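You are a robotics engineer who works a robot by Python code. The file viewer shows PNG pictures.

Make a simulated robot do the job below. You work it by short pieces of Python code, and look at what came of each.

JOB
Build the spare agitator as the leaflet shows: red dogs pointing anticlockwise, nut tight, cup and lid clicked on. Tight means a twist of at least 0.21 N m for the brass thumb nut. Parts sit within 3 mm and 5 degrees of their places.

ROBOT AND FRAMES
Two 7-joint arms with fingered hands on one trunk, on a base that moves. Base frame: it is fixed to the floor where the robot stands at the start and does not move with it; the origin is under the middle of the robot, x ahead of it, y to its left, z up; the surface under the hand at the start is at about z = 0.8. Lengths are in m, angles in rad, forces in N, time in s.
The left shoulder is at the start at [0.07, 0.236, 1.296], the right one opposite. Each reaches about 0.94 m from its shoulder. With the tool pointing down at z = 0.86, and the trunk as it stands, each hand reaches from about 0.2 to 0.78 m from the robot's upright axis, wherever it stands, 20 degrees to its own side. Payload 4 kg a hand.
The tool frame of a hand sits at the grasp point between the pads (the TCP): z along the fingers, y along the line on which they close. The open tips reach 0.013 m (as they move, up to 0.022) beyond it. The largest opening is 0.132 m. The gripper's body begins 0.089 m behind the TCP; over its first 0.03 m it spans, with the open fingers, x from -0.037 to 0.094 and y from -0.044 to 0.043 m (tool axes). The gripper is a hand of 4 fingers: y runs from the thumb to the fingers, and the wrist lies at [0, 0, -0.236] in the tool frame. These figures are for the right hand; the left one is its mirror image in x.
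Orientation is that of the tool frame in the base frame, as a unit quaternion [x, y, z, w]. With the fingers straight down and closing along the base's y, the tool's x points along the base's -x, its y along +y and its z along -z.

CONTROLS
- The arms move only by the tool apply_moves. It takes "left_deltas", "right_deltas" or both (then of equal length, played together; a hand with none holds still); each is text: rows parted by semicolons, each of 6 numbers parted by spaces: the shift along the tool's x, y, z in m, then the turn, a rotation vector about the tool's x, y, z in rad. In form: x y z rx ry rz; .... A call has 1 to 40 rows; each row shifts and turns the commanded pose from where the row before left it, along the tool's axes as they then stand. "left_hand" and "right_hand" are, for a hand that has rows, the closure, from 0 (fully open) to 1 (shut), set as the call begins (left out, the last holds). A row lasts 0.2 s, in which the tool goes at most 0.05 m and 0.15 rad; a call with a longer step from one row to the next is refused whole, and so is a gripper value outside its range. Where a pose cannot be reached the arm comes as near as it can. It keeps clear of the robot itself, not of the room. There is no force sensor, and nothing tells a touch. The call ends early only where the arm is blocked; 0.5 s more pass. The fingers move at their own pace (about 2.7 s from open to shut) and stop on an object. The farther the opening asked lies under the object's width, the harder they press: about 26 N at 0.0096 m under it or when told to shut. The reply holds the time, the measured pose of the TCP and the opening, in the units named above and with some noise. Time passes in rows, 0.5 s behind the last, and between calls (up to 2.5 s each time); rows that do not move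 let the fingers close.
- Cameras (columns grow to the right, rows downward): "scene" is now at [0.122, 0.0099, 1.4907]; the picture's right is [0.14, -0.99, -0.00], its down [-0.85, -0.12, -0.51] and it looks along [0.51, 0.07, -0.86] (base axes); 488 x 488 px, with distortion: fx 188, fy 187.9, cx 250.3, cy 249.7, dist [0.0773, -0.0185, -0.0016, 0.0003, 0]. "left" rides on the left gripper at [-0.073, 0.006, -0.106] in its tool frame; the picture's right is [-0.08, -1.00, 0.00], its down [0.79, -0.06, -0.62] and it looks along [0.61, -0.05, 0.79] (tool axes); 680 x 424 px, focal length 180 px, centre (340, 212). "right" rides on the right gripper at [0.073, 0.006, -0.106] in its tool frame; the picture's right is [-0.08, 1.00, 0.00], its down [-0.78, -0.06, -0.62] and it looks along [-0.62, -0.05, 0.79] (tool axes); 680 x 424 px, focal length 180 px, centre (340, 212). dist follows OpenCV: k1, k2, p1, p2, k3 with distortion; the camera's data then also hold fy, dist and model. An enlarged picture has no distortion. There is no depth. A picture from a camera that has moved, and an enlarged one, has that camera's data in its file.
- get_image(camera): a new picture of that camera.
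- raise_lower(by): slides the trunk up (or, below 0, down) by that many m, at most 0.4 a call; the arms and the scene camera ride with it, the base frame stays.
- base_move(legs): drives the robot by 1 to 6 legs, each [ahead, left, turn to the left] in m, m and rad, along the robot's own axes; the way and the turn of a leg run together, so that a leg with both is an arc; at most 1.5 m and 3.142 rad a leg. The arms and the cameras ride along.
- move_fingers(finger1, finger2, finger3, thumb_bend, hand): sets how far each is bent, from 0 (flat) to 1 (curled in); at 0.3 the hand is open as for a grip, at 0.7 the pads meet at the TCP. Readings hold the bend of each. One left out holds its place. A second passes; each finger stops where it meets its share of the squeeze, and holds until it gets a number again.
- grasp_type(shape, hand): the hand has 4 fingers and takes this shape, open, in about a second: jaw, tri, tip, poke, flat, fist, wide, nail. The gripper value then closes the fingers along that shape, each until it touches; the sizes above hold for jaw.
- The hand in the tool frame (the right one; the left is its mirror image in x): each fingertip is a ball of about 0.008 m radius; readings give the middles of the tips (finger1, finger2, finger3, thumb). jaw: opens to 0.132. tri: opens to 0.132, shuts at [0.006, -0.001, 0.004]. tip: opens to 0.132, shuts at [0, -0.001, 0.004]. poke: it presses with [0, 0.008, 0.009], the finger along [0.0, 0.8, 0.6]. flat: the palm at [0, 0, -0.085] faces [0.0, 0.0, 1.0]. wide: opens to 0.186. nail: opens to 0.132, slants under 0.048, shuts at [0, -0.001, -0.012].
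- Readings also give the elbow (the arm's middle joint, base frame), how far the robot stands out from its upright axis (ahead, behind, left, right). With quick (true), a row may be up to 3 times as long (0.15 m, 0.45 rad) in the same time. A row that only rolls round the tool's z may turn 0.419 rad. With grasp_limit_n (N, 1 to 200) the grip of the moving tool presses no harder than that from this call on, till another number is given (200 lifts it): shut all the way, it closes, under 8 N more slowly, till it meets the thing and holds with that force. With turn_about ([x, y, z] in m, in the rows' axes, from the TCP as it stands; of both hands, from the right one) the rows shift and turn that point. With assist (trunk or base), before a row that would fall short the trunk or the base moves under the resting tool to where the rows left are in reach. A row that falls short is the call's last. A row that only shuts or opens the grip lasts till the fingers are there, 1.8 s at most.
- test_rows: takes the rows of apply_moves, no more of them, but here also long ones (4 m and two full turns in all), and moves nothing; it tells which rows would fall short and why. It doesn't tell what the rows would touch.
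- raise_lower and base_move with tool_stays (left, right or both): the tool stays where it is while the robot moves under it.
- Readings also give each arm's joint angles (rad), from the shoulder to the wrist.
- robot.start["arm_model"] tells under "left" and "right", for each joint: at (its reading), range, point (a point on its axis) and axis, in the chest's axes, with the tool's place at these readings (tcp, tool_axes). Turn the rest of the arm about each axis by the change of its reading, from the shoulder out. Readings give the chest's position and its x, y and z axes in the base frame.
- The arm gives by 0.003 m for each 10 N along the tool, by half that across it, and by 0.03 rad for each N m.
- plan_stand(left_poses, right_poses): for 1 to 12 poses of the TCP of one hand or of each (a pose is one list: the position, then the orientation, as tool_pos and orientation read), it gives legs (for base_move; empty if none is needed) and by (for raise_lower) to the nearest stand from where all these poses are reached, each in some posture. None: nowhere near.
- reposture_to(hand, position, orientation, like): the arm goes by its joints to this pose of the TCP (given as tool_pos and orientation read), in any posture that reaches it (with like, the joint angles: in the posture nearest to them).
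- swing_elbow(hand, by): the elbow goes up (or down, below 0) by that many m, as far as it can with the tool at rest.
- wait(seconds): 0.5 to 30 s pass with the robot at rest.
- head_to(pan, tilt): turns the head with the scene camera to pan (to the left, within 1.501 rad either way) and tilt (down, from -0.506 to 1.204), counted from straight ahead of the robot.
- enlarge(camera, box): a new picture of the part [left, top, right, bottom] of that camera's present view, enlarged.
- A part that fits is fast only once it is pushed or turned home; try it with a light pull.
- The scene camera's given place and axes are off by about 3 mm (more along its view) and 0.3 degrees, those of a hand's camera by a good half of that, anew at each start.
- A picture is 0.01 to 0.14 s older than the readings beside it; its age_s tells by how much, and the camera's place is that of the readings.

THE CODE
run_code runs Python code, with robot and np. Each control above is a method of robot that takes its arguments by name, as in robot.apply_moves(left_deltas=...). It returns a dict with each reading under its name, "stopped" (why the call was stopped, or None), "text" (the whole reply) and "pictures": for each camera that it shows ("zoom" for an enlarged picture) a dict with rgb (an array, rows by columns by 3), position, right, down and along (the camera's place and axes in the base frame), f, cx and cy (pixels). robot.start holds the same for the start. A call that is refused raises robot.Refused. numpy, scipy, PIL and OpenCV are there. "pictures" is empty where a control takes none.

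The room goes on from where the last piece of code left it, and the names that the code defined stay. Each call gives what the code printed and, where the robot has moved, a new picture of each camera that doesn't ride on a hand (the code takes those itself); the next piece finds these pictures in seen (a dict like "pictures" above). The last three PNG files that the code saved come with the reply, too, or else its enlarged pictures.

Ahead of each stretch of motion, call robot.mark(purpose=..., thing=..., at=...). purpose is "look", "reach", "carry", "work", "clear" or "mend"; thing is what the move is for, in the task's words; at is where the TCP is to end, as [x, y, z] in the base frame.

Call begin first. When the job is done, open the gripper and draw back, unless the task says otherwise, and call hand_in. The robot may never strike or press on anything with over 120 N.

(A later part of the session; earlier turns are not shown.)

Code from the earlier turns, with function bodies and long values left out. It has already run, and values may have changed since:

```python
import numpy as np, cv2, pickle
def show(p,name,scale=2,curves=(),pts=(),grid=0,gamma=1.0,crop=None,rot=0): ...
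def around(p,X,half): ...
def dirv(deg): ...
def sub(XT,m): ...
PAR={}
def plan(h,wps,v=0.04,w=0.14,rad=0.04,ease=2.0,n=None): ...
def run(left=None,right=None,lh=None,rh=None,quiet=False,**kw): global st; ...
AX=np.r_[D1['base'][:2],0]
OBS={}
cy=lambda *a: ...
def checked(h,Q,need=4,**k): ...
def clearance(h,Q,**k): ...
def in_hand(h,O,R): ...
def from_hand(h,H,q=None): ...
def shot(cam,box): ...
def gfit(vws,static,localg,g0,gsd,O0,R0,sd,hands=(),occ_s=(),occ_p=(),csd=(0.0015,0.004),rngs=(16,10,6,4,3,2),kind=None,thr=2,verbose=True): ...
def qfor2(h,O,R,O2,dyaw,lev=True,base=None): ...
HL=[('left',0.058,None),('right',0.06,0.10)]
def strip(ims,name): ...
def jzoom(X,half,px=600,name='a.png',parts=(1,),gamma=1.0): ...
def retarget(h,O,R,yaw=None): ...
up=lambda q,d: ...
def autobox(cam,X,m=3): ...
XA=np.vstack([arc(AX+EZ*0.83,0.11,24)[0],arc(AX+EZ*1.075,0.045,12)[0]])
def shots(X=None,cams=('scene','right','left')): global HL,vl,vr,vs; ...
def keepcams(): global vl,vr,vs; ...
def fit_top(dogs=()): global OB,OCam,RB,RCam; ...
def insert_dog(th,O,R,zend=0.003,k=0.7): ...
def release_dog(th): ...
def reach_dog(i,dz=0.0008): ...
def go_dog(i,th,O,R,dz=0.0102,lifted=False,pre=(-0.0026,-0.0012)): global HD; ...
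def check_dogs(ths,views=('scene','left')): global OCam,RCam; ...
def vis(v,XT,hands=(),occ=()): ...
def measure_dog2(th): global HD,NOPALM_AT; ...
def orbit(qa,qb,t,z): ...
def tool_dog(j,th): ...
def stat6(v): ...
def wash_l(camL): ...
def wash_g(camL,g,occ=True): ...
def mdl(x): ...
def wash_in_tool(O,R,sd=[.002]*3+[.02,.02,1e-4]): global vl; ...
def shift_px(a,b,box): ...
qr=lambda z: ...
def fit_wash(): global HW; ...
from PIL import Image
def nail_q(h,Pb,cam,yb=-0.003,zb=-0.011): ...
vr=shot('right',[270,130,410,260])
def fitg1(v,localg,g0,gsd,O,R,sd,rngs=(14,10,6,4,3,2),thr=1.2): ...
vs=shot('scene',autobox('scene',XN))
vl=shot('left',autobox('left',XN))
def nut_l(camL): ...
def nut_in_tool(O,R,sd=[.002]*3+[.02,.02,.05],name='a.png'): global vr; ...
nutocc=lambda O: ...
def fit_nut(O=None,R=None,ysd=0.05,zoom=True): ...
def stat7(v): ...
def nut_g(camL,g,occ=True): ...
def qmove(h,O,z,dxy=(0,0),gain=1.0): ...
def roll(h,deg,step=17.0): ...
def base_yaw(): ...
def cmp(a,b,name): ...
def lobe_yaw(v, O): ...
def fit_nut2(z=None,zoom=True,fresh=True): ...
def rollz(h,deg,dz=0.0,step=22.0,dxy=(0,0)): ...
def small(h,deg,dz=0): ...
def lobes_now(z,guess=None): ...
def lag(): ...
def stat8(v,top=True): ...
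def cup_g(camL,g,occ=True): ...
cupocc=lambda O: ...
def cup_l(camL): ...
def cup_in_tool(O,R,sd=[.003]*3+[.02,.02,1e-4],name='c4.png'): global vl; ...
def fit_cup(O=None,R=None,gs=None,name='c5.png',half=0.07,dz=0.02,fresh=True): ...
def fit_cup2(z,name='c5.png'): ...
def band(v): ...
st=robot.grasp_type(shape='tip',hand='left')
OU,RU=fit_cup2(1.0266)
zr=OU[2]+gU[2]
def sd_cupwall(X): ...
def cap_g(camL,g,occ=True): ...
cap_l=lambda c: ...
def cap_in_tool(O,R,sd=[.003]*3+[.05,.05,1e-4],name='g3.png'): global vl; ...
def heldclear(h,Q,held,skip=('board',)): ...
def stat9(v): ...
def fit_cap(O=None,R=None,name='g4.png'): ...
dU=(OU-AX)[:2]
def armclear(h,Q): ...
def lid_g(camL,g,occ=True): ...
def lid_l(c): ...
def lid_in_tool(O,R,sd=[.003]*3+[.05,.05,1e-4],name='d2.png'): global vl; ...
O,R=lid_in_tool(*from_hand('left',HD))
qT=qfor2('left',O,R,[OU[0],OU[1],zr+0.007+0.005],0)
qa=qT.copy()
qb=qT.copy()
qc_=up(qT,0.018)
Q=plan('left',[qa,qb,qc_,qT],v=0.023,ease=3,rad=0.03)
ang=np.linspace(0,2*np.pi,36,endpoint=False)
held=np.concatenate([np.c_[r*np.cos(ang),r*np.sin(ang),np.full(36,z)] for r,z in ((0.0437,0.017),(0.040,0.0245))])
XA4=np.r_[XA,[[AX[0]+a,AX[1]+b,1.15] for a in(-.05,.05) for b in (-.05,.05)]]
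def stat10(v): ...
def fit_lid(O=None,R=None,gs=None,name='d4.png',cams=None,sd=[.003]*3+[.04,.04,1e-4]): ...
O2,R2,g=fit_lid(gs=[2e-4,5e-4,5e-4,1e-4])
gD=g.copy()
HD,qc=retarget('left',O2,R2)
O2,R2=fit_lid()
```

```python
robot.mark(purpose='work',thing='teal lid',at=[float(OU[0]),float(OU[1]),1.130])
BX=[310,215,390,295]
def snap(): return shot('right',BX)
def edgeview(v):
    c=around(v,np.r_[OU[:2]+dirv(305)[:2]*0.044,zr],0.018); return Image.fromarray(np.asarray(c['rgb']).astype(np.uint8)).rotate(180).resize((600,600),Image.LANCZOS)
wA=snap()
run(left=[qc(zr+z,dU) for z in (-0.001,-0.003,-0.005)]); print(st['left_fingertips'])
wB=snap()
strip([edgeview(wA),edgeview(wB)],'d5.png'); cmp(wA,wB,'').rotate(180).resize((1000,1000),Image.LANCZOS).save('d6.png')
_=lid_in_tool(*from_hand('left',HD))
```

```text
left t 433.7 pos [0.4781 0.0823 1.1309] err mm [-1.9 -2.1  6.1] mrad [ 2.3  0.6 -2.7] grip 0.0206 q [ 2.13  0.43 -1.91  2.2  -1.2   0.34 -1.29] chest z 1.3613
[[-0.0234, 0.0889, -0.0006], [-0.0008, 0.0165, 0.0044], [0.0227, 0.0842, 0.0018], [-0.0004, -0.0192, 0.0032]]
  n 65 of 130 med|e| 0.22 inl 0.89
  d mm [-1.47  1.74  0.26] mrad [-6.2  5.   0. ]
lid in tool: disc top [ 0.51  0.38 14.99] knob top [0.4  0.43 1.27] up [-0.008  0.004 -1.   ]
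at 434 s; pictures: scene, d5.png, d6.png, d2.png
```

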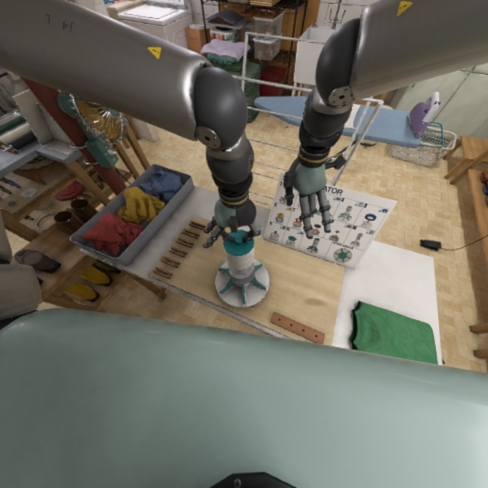

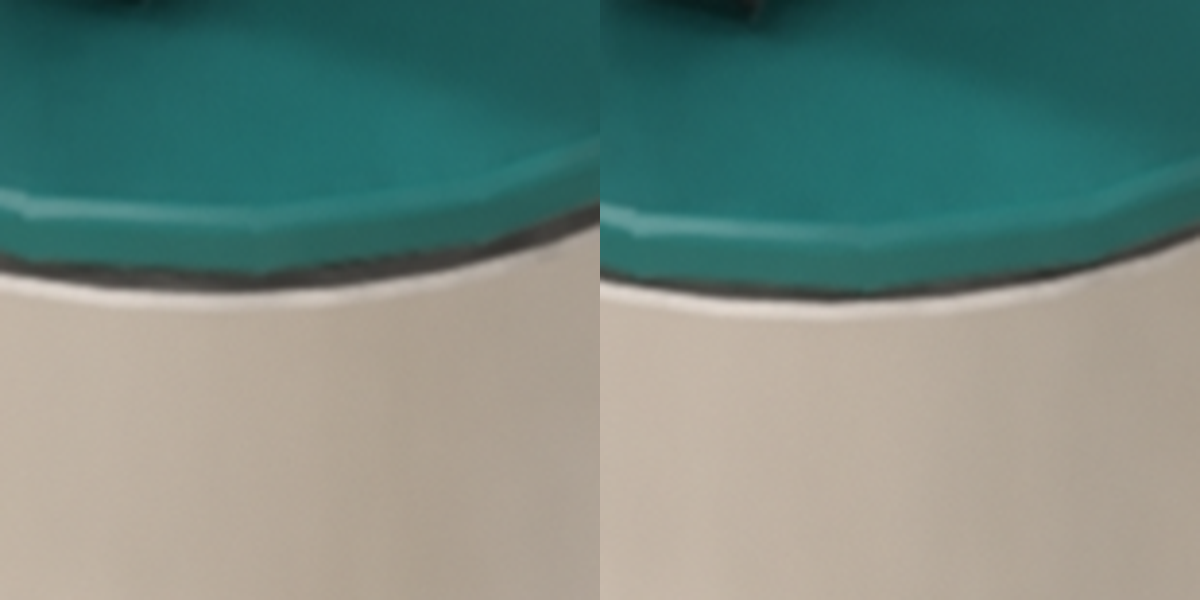

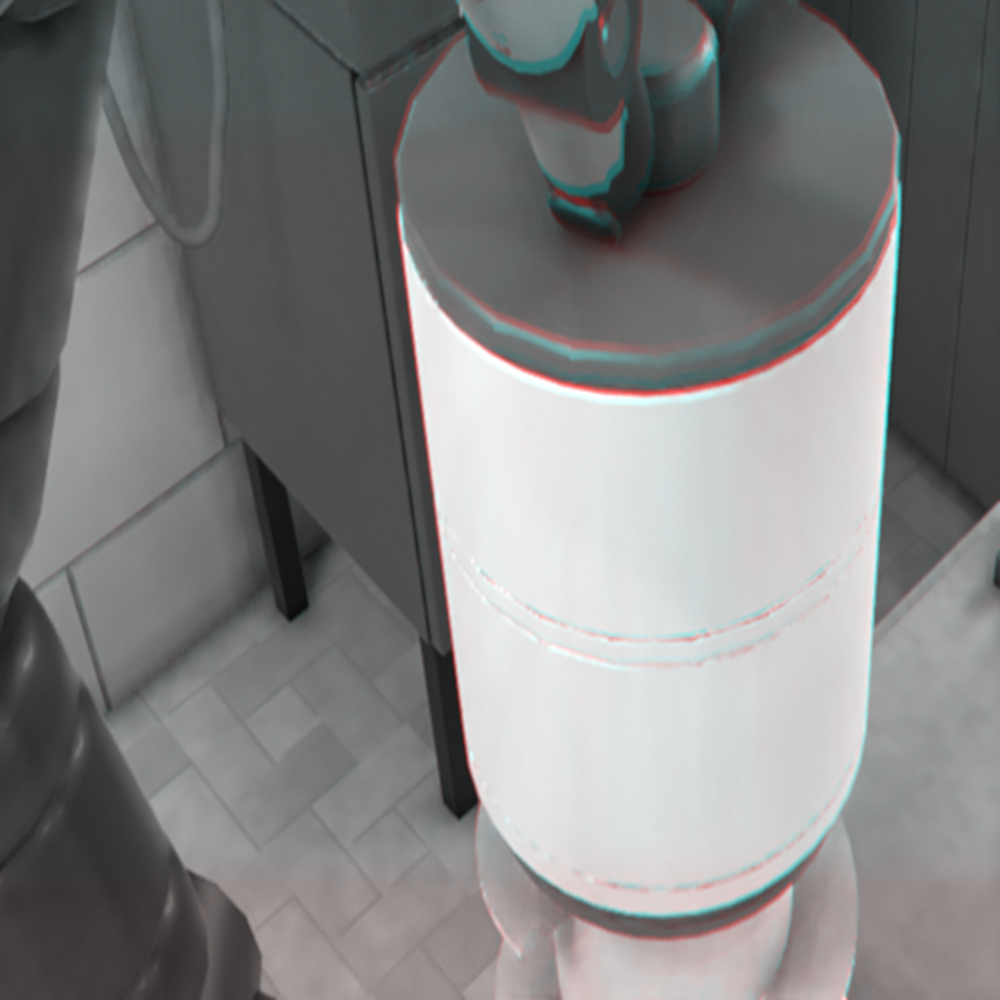

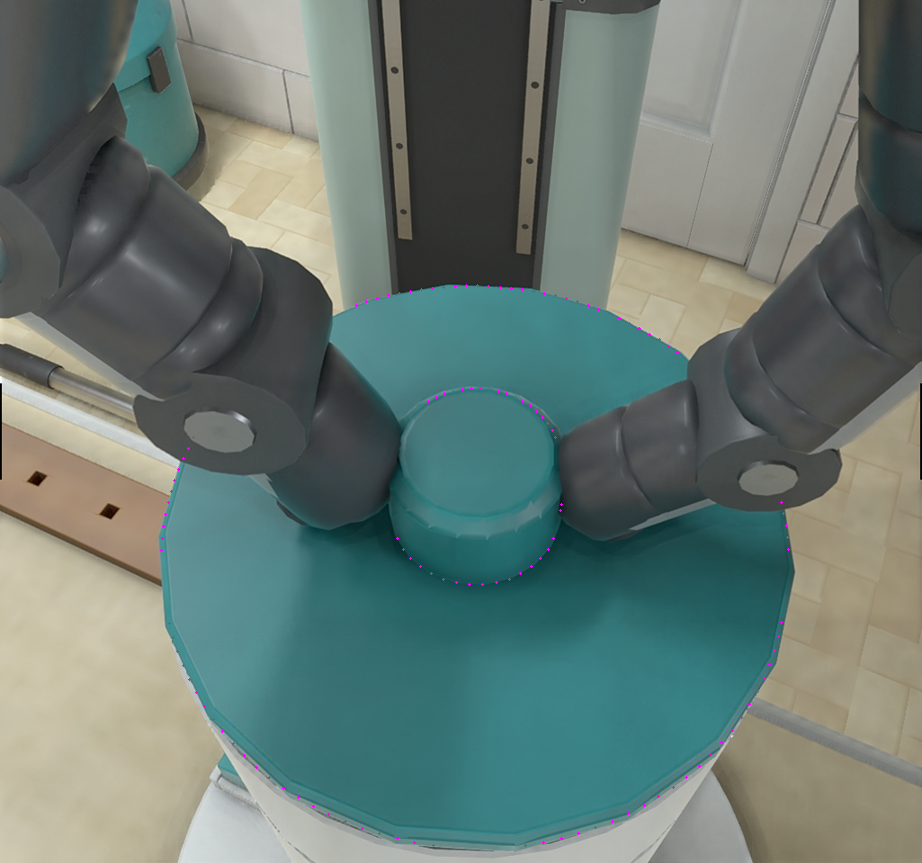

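```python
run(left=[qc(zr+z,dU) for z in (-0.0065,-0.0085,-0.010)]); print(st['left_fingertips'])
wC=snap()
strip([edgeview(wA),edgeview(wB),edgeview(wC)],'d5.png'); cmp(wB,wC,'').rotate(180).resize((1000,1000),Image.LANCZOS).save('d6.png')
vs=shot('scene',autobox('scene',XA4)); c=around(vs,np.r_[OU[:2],zr],0.06); show(c,'d7.png',3)
```

```text
left t 434.5 pos [0.4789 0.0819 1.1305] err mm [-1.1 -2.5 10.7] mrad [ 0.4 -1.5 -0.7] grip 0.0216 q [ 2.12  0.44 -1.91  2.2  -1.2   0.34 -1.3 ] chest z 1.3614
[[-0.0234, 0.0889, -0.0006], [-0.0003, 0.0173, 0.0034], [0.0227, 0.0842, 0.0018], [-0.0004, -0.0192, 0.0032]]
at 435 s; pictures: scene, d5.png, d6.png, d7.png
```

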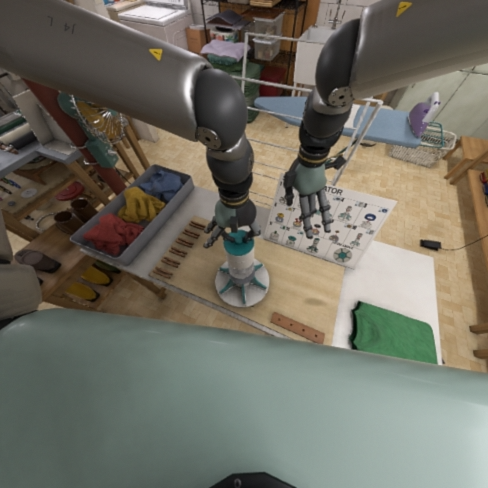

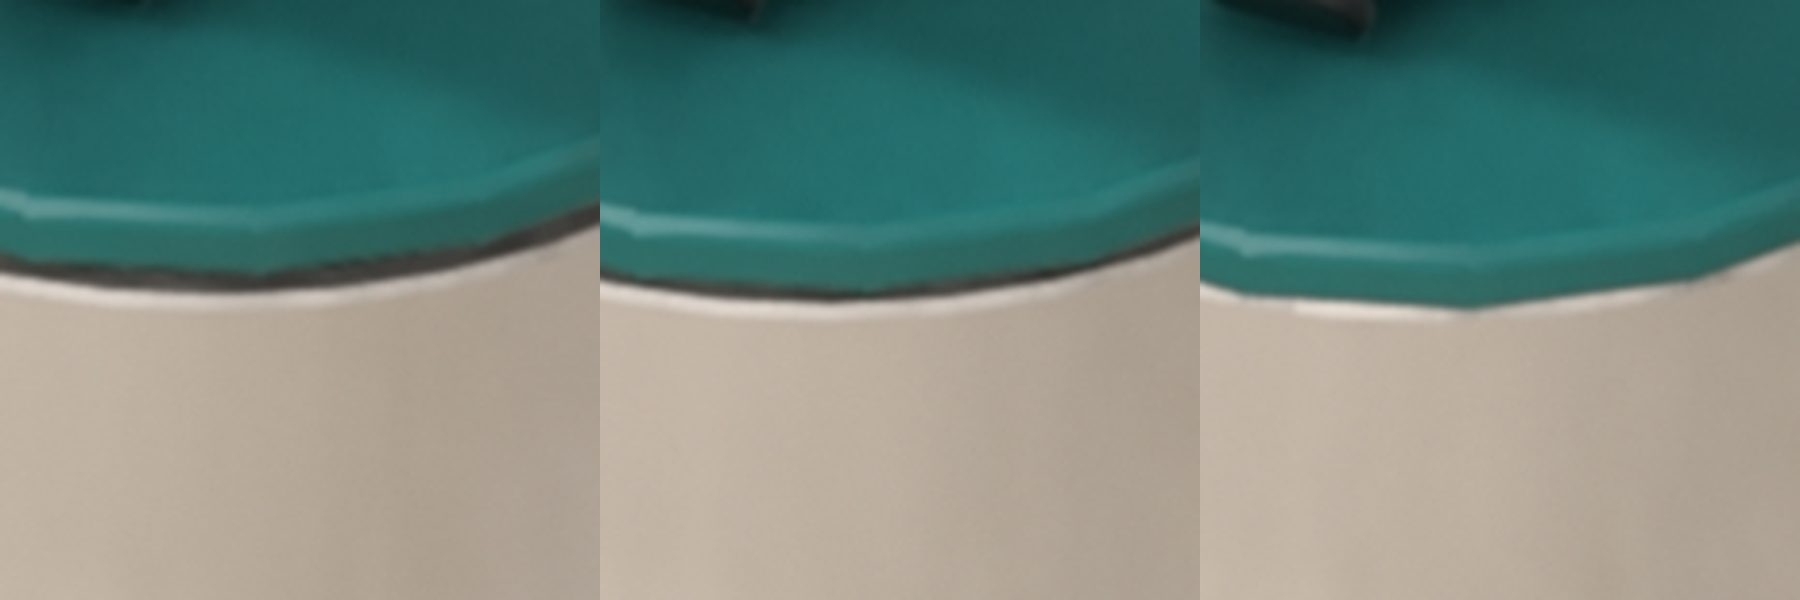

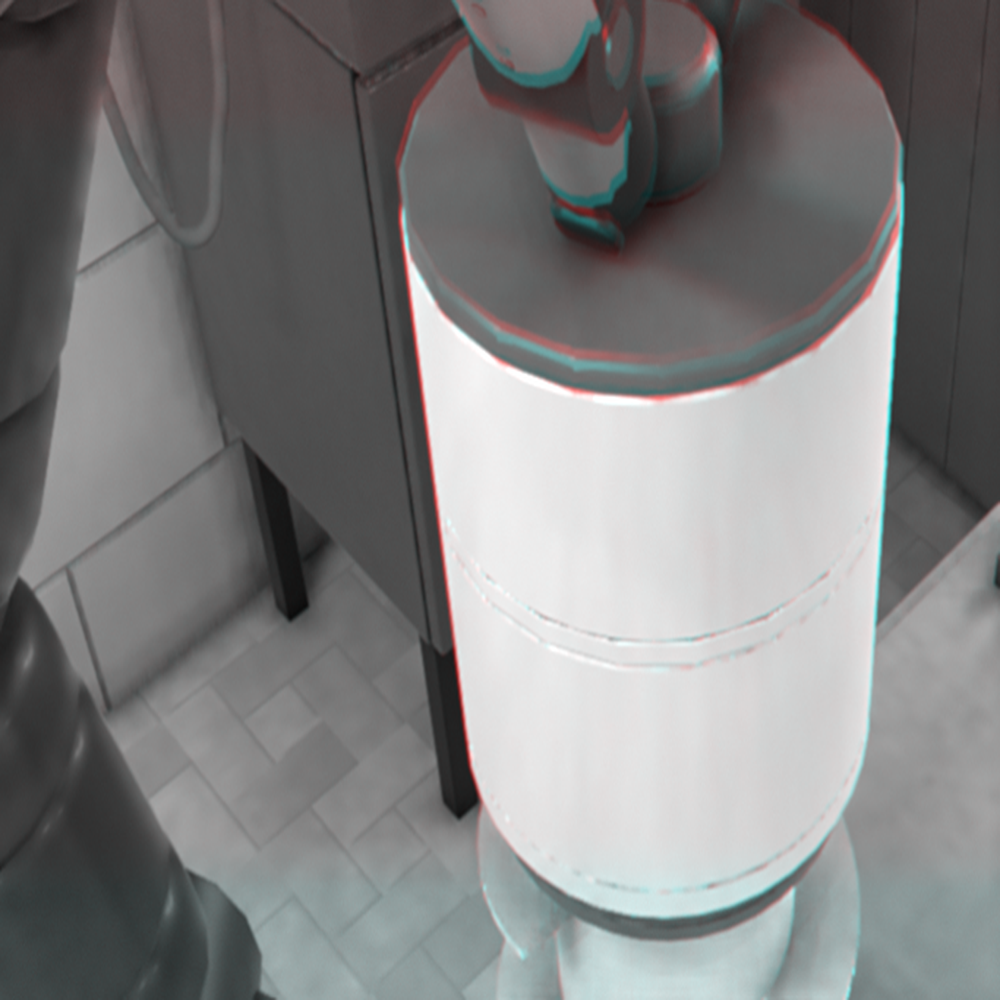

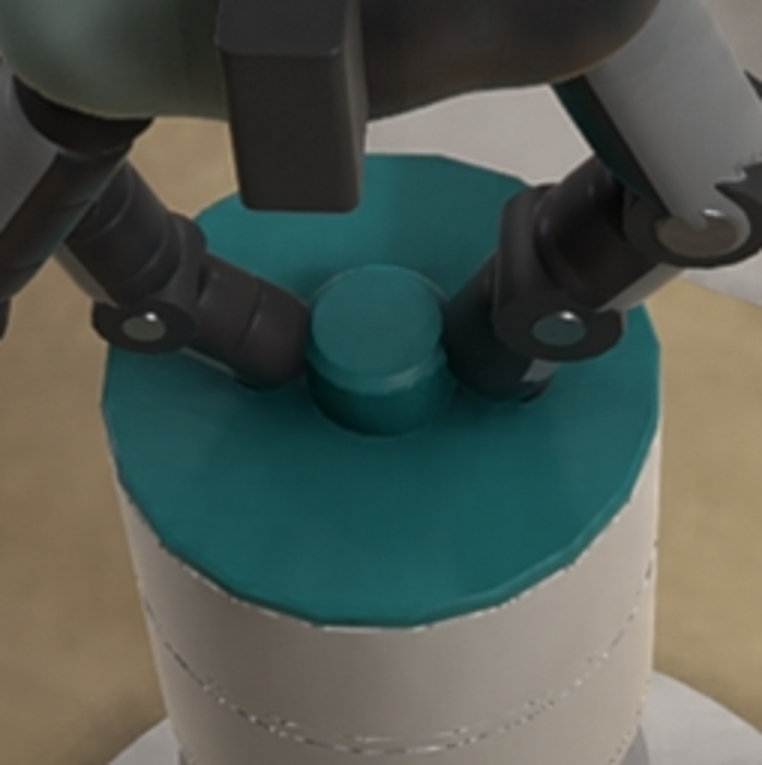

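```python
run(left=[qc(zr+z,dU) for z in (-0.007,-0.003,0.0,0.0018)]); print(st['left_fingertips'])
wD=snap()
strip([edgeview(wB),edgeview(wC),edgeview(wD)],'d5.png'); cmp(wC,wD,'').rotate(180).resize((1000,1000),Image.LANCZOS).save('d6.png')
print(band(shot('right',[310,195,390,275])))
_=lid_in_tool(*from_hand('left',HD))
```

```text
left t 435.8 pos [0.4795 0.0825 1.1324] err mm [-0.5 -1.9  0.8] mrad [ 4.1  2.7 -0.7] grip 0.02 q [ 2.13  0.43 -1.9   2.2  -1.21  0.35 -1.29] chest z 1.3611
[[-0.0234, 0.0889, -0.0006], [-0.0002, 0.0171, 0.0057], [0.0227, 0.0842, 0.0018], [-0.0004, -0.0192, 0.0032]]
(np.float64(414.92), np.float64(442.69), np.float64(27.77))
  n 62 of 131 med|e| 0.18 inl 0.97
  d mm [-1.34  1.38 -0.42] mrad [-15.5  -0.1  -0. ]
lid in tool: disc top [ 0.43  0.04 15.68] knob top [0.38 0.23 1.96] up [-0.004  0.013 -1.   ]
at 436 s; pictures: scene, d5.png, d6.png, d2.png
```

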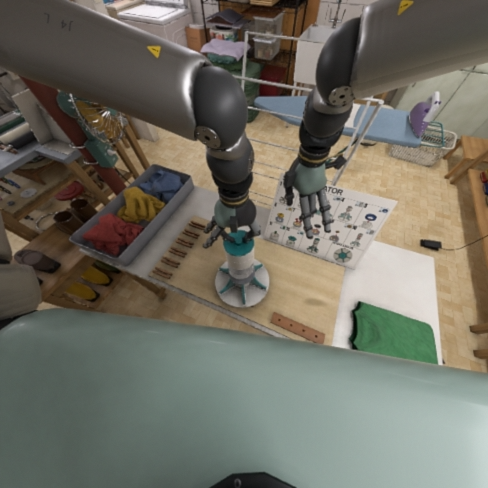

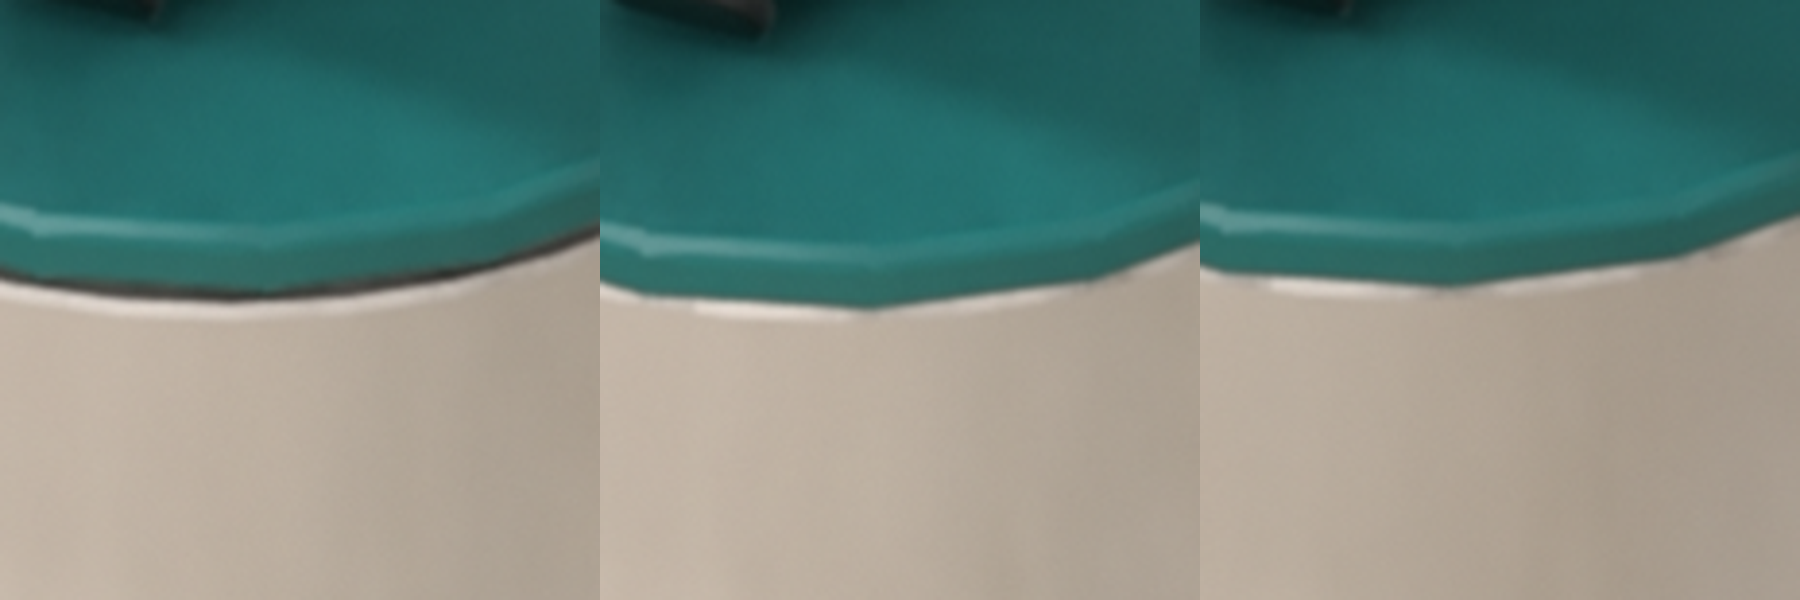

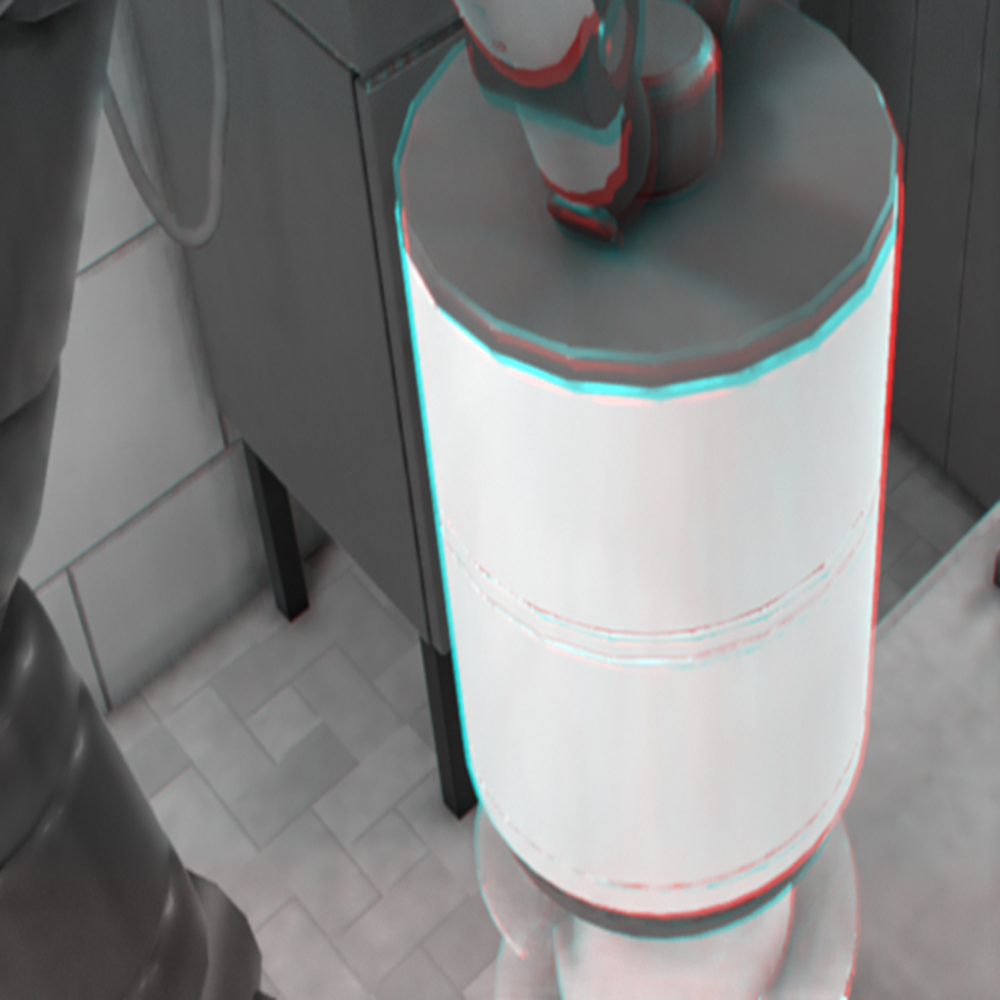

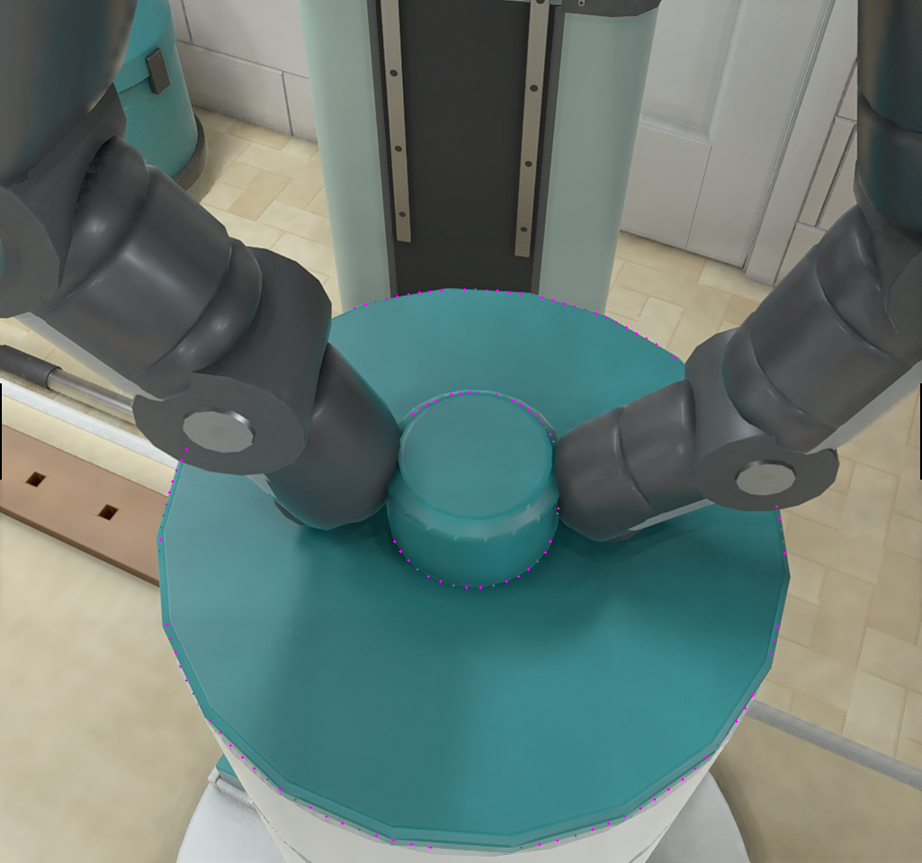

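```python
run(left=[qc(zr+0.0034,dU)]); print(st['left_fingertips'])
wE=snap()
strip([edgeview(wC),edgeview(wD),edgeview(wE)],'d5.png'); cmp(wD,wE,'').rotate(180).resize((1000,1000),Image.LANCZOS).save('d6.png')
v=shot('right',[310,195,390,275]); w=dict(v); w['rgb']=np.asarray(v['rgb'])[:260]; print(band(w))
_=lid_in_tool(*from_hand('left',HD))
```

```text
left t 436.3 pos [0.4789 0.0826 1.1318] err mm [-1.1 -1.8 -1.4] mrad [ 6.   4.8 -2.7] grip 0.0193 q [ 2.13  0.44 -1.9   2.2  -1.21  0.35 -1.29] chest z 1.3611
[[-0.0234, 0.0889, -0.0006], [-0.0002, 0.0171, 0.0057], [0.023, 0.0859, 0.0008], [0.0003, -0.0204, 0.0033]]
(np.float64(150.24), np.float64(161.18), np.float64(10.95))
  n 70 of 135 med|e| 0.19 inl 0.89
  d mm [-1.32  1.16 -0.82] mrad [-12.    1.7   0. ]
lid in tool: disc top [ 0.43 -0.2  16.07] knob top [ 0.36 -0.06  2.36] up [-0.005  0.01  -1.   ]
at 436 s; pictures: scene, d5.png, d6.png, d2.png
```

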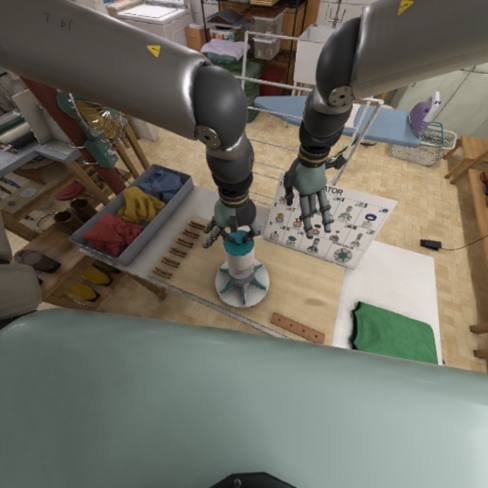

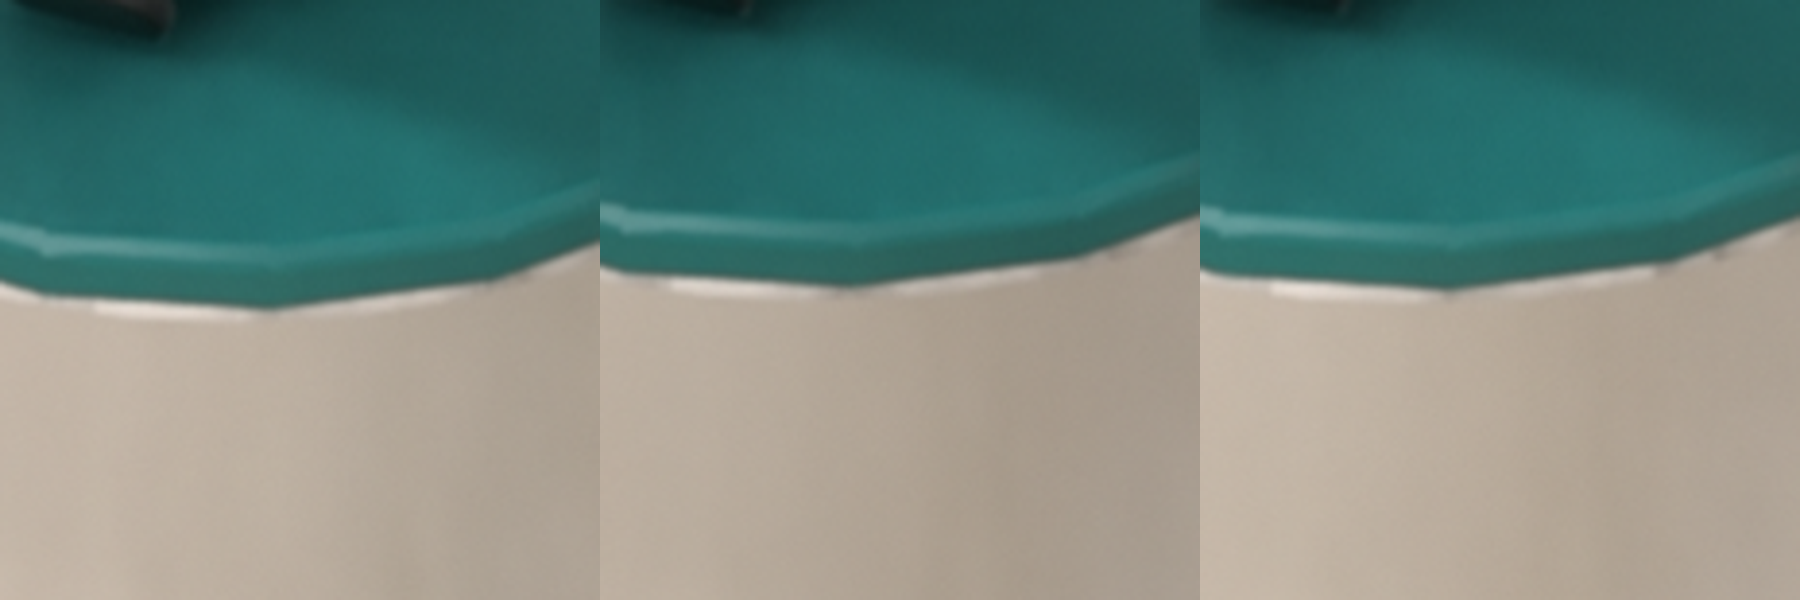

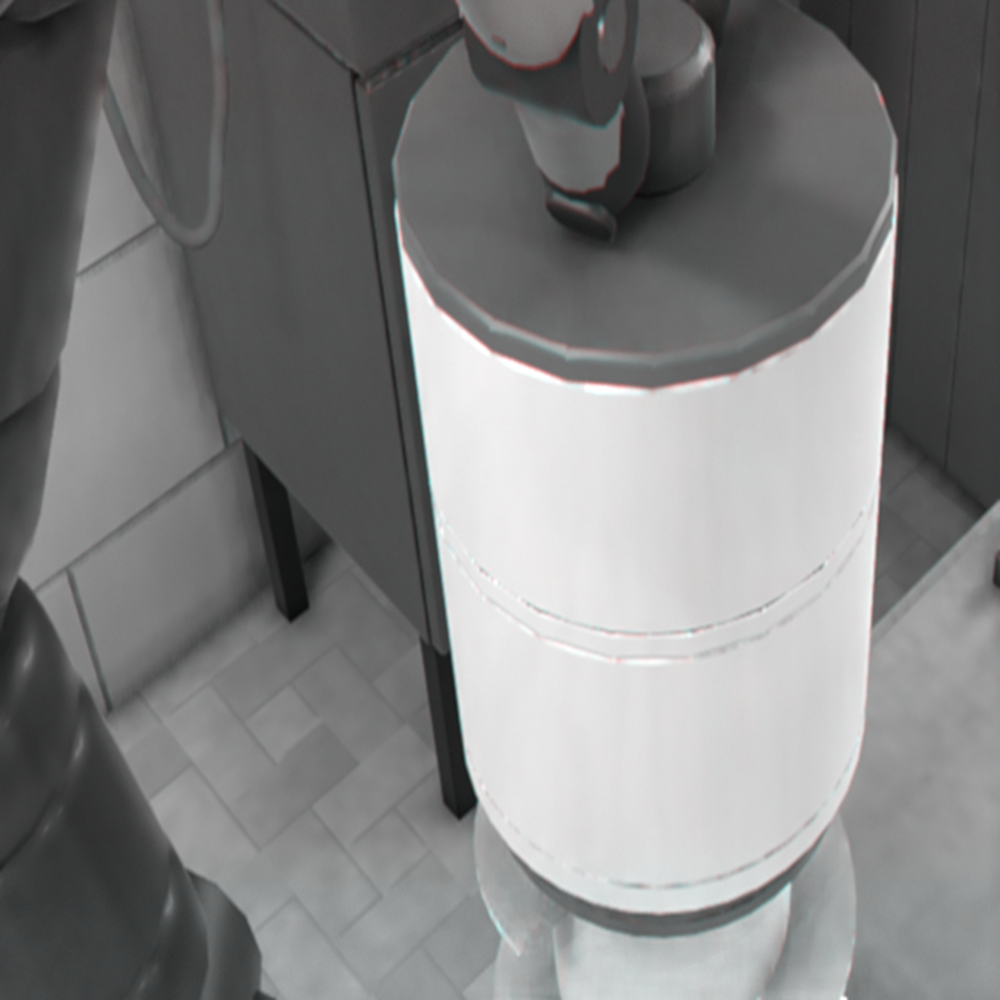

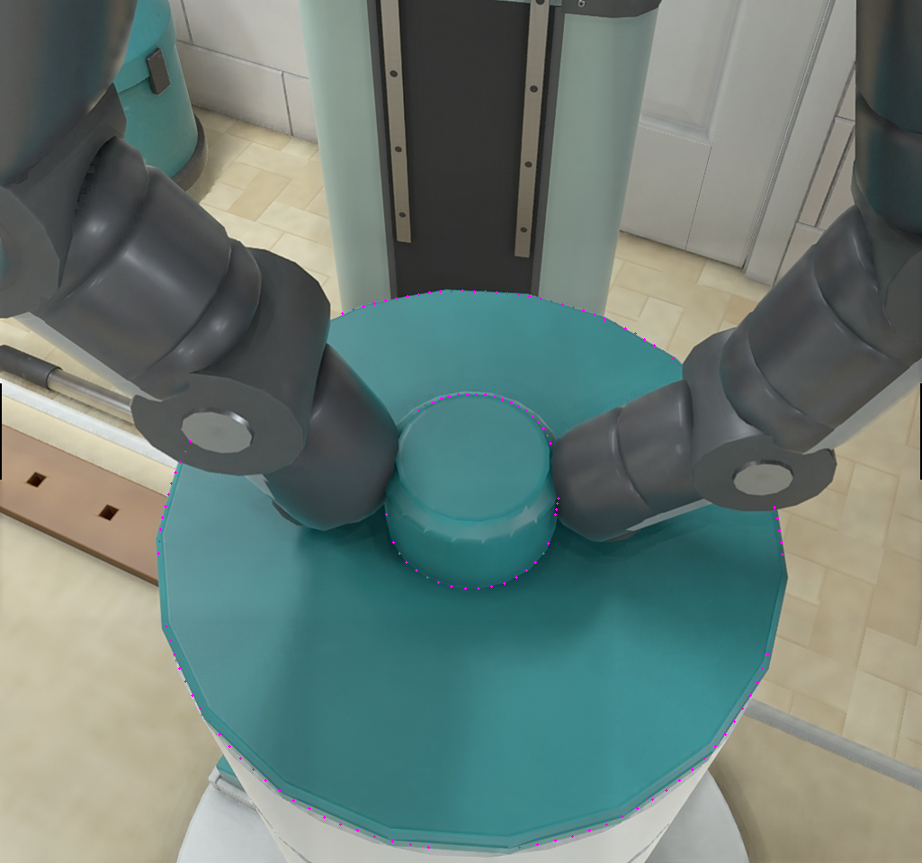

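```python
robot.mark(purpose='clear',thing='teal lid',at=[0.47,0.30,1.19])
run(left=[qc(zr+0.0015,dU)]*2,lh=0.70)
print(st['left_fingertips'])
OBS['plid']=cy(OU[:2],0.044,zr,zr+0.003); OBS['pknob']=cy(OU[:2],0.012,zr,zr+0.017); OBS.pop('otherhand',None)
q0=PAR['left'].copy(); qE=q0.copy(); qE[:3]=[0.47,0.30,1.19]
QL=plan('left',[up(q0,0.05),qE],v=0.035,rad=0.03)
qF=PAR['right'].copy(); qF[:3]=[0.53,-0.17,1.17]
QR=plan('right',[qF],n=len(QL))
checked('left',QL,need=3,tipy=0.035,others=0.10,top=2); print(clearance('left',QL[1:],tipy=0.074,others=0.10,top=2)); checked('right',QR,need=30,tipy=0.074,others=0.10,top=2)
run(left=QL,right=QR,lh=0.0,rh=0.0,grasp_limit_n=200)
XF=np.r_[XA4,[[AX[0]+a,AX[1]+b,0.8135] for a in(-.12,.12) for b in (-.12,.12)]]
shots(XF); ims=[]
for v in (vs,vr,vl):
    im=Image.fromarray(np.asarray(v['rgb']).astype(np.uint8)); im=im.resize((int(im.width*900/im.height),900),Image.LANCZOS); ims.append(im if v is vs else im.rotate(180))
strip(ims[:2],'z1.png'); ims[2].save('z2.png')
r=robot.get_image(camera='scene'); Image.fromarray(r['pictures']['scene']['rgb']).resize((976,976),Image.LANCZOS).save('z3.png')
```

```text
left t 437.1 pos [0.4787 0.0825 1.1321] err mm [-1.3 -1.9  0.8] mrad [ 6.3  0.8 -2.7] grip 0.0232 q [ 2.13  0.44 -1.9   2.2  -1.21  0.35 -1.29] chest z 1.3613
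[[-0.0234, 0.0889, -0.0006], [0.0004, 0.0187, 0.005], [0.023, 0.0859, 0.0008], [-0.0004, -0.0223, 0.0039]]
  clear: [(np.float64(11.4), 'plid', 'row0', '[0, -36, 4]'), (np.float64(14.0), 'pknob', 'row0', '[0, -36, 4]')]
  clear: [(np.float64(42.1), 'pknob', 'row2', '[0, -75, 4]'), (np.float64(43.3), 'plid', 'row0', '[0, -75, 4]')]
42.1
  clear: [(np.float64(143.6), 'plid', 'row0', '[-23, 88, -21]'), (np.float64(144.9), 'pcup', 'row0', '[-23, 88, -21]')]
left t 440.9 pos [0.4685 0.2972 1.1909] err mm [-1.5 -2.8  0.9] mrad [ 6.3  0.8 -2.7] grip 0.1311 q [ 2.57  1.   -2.25  2.3  -1.41  0.49 -1.88] chest z 1.3602
right t 440.9 pos [ 0.5279 -0.17    1.1726] err mm [-2.1  0.   2.6] mrad [-0.1  1.1 -4.3] grip 0.1308 q [ 2.42  0.56 -2.24  2.12 -1.07  0.51 -0.73] chest z 1.3602
at 441 s; pictures: scene, z1.png, z2.png, z3.png
```

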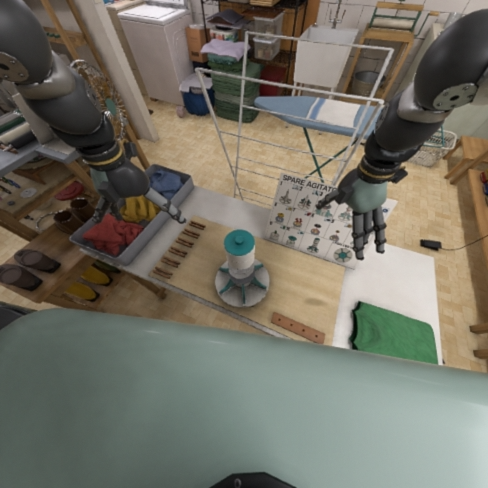

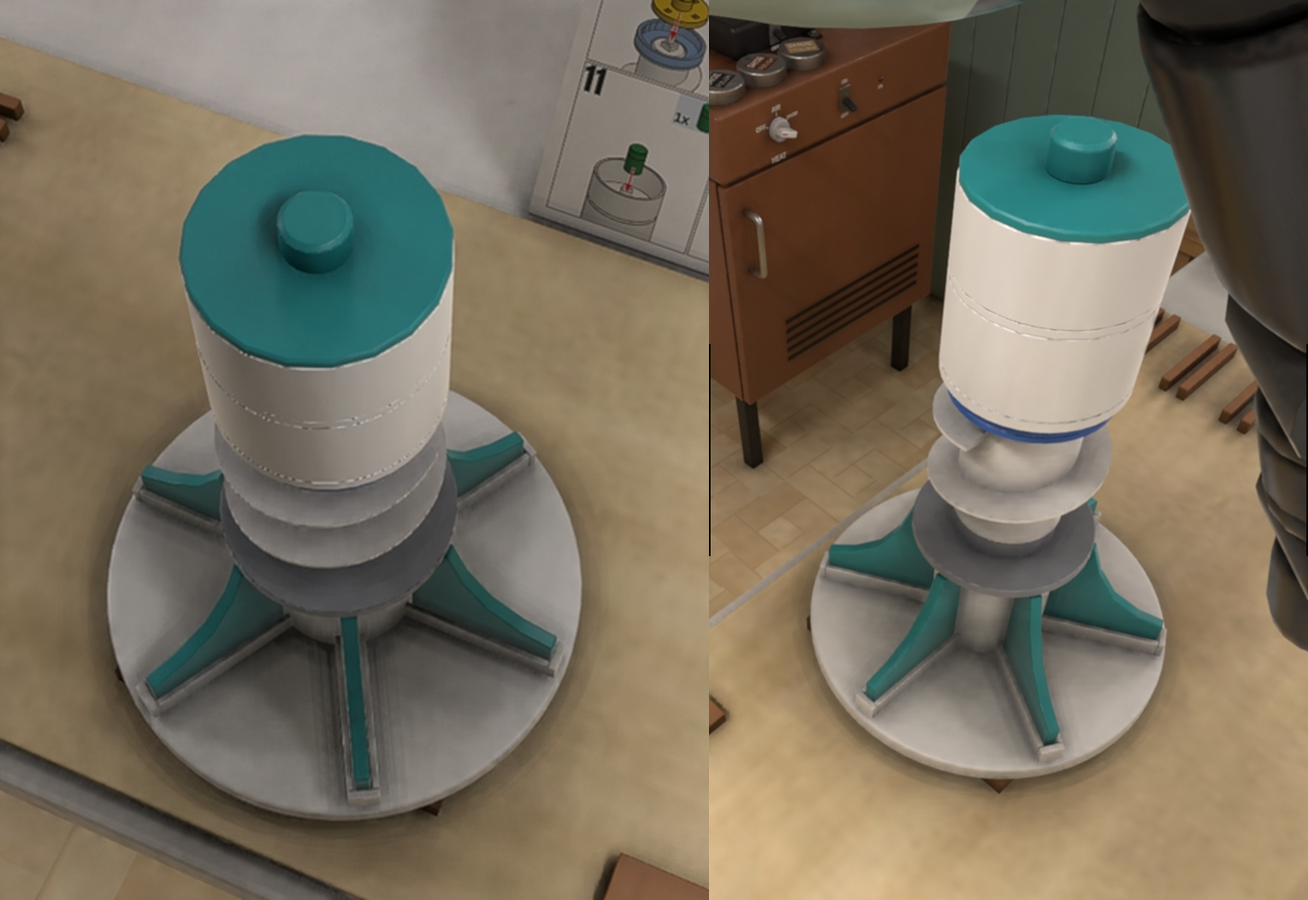

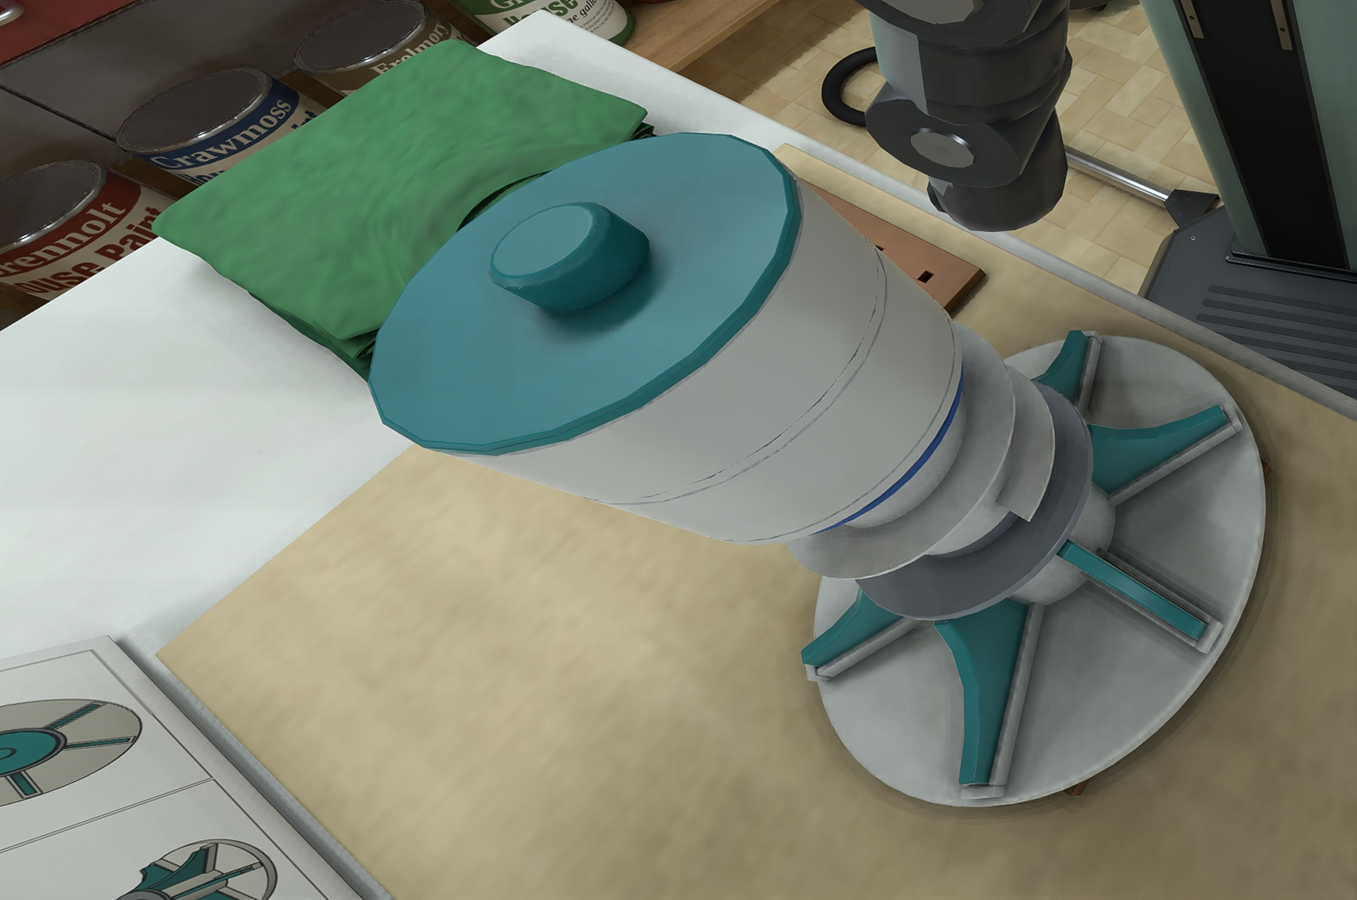

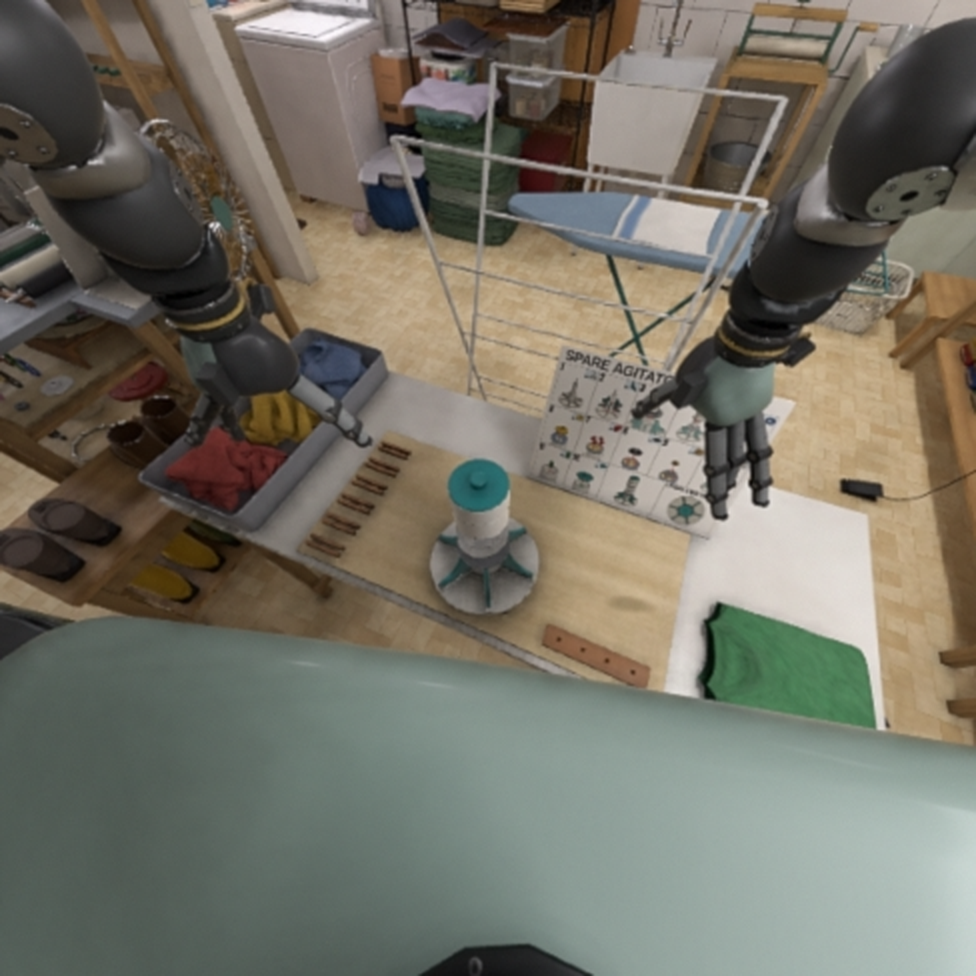

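Request:
hand_in()

```text
Handed in.
```

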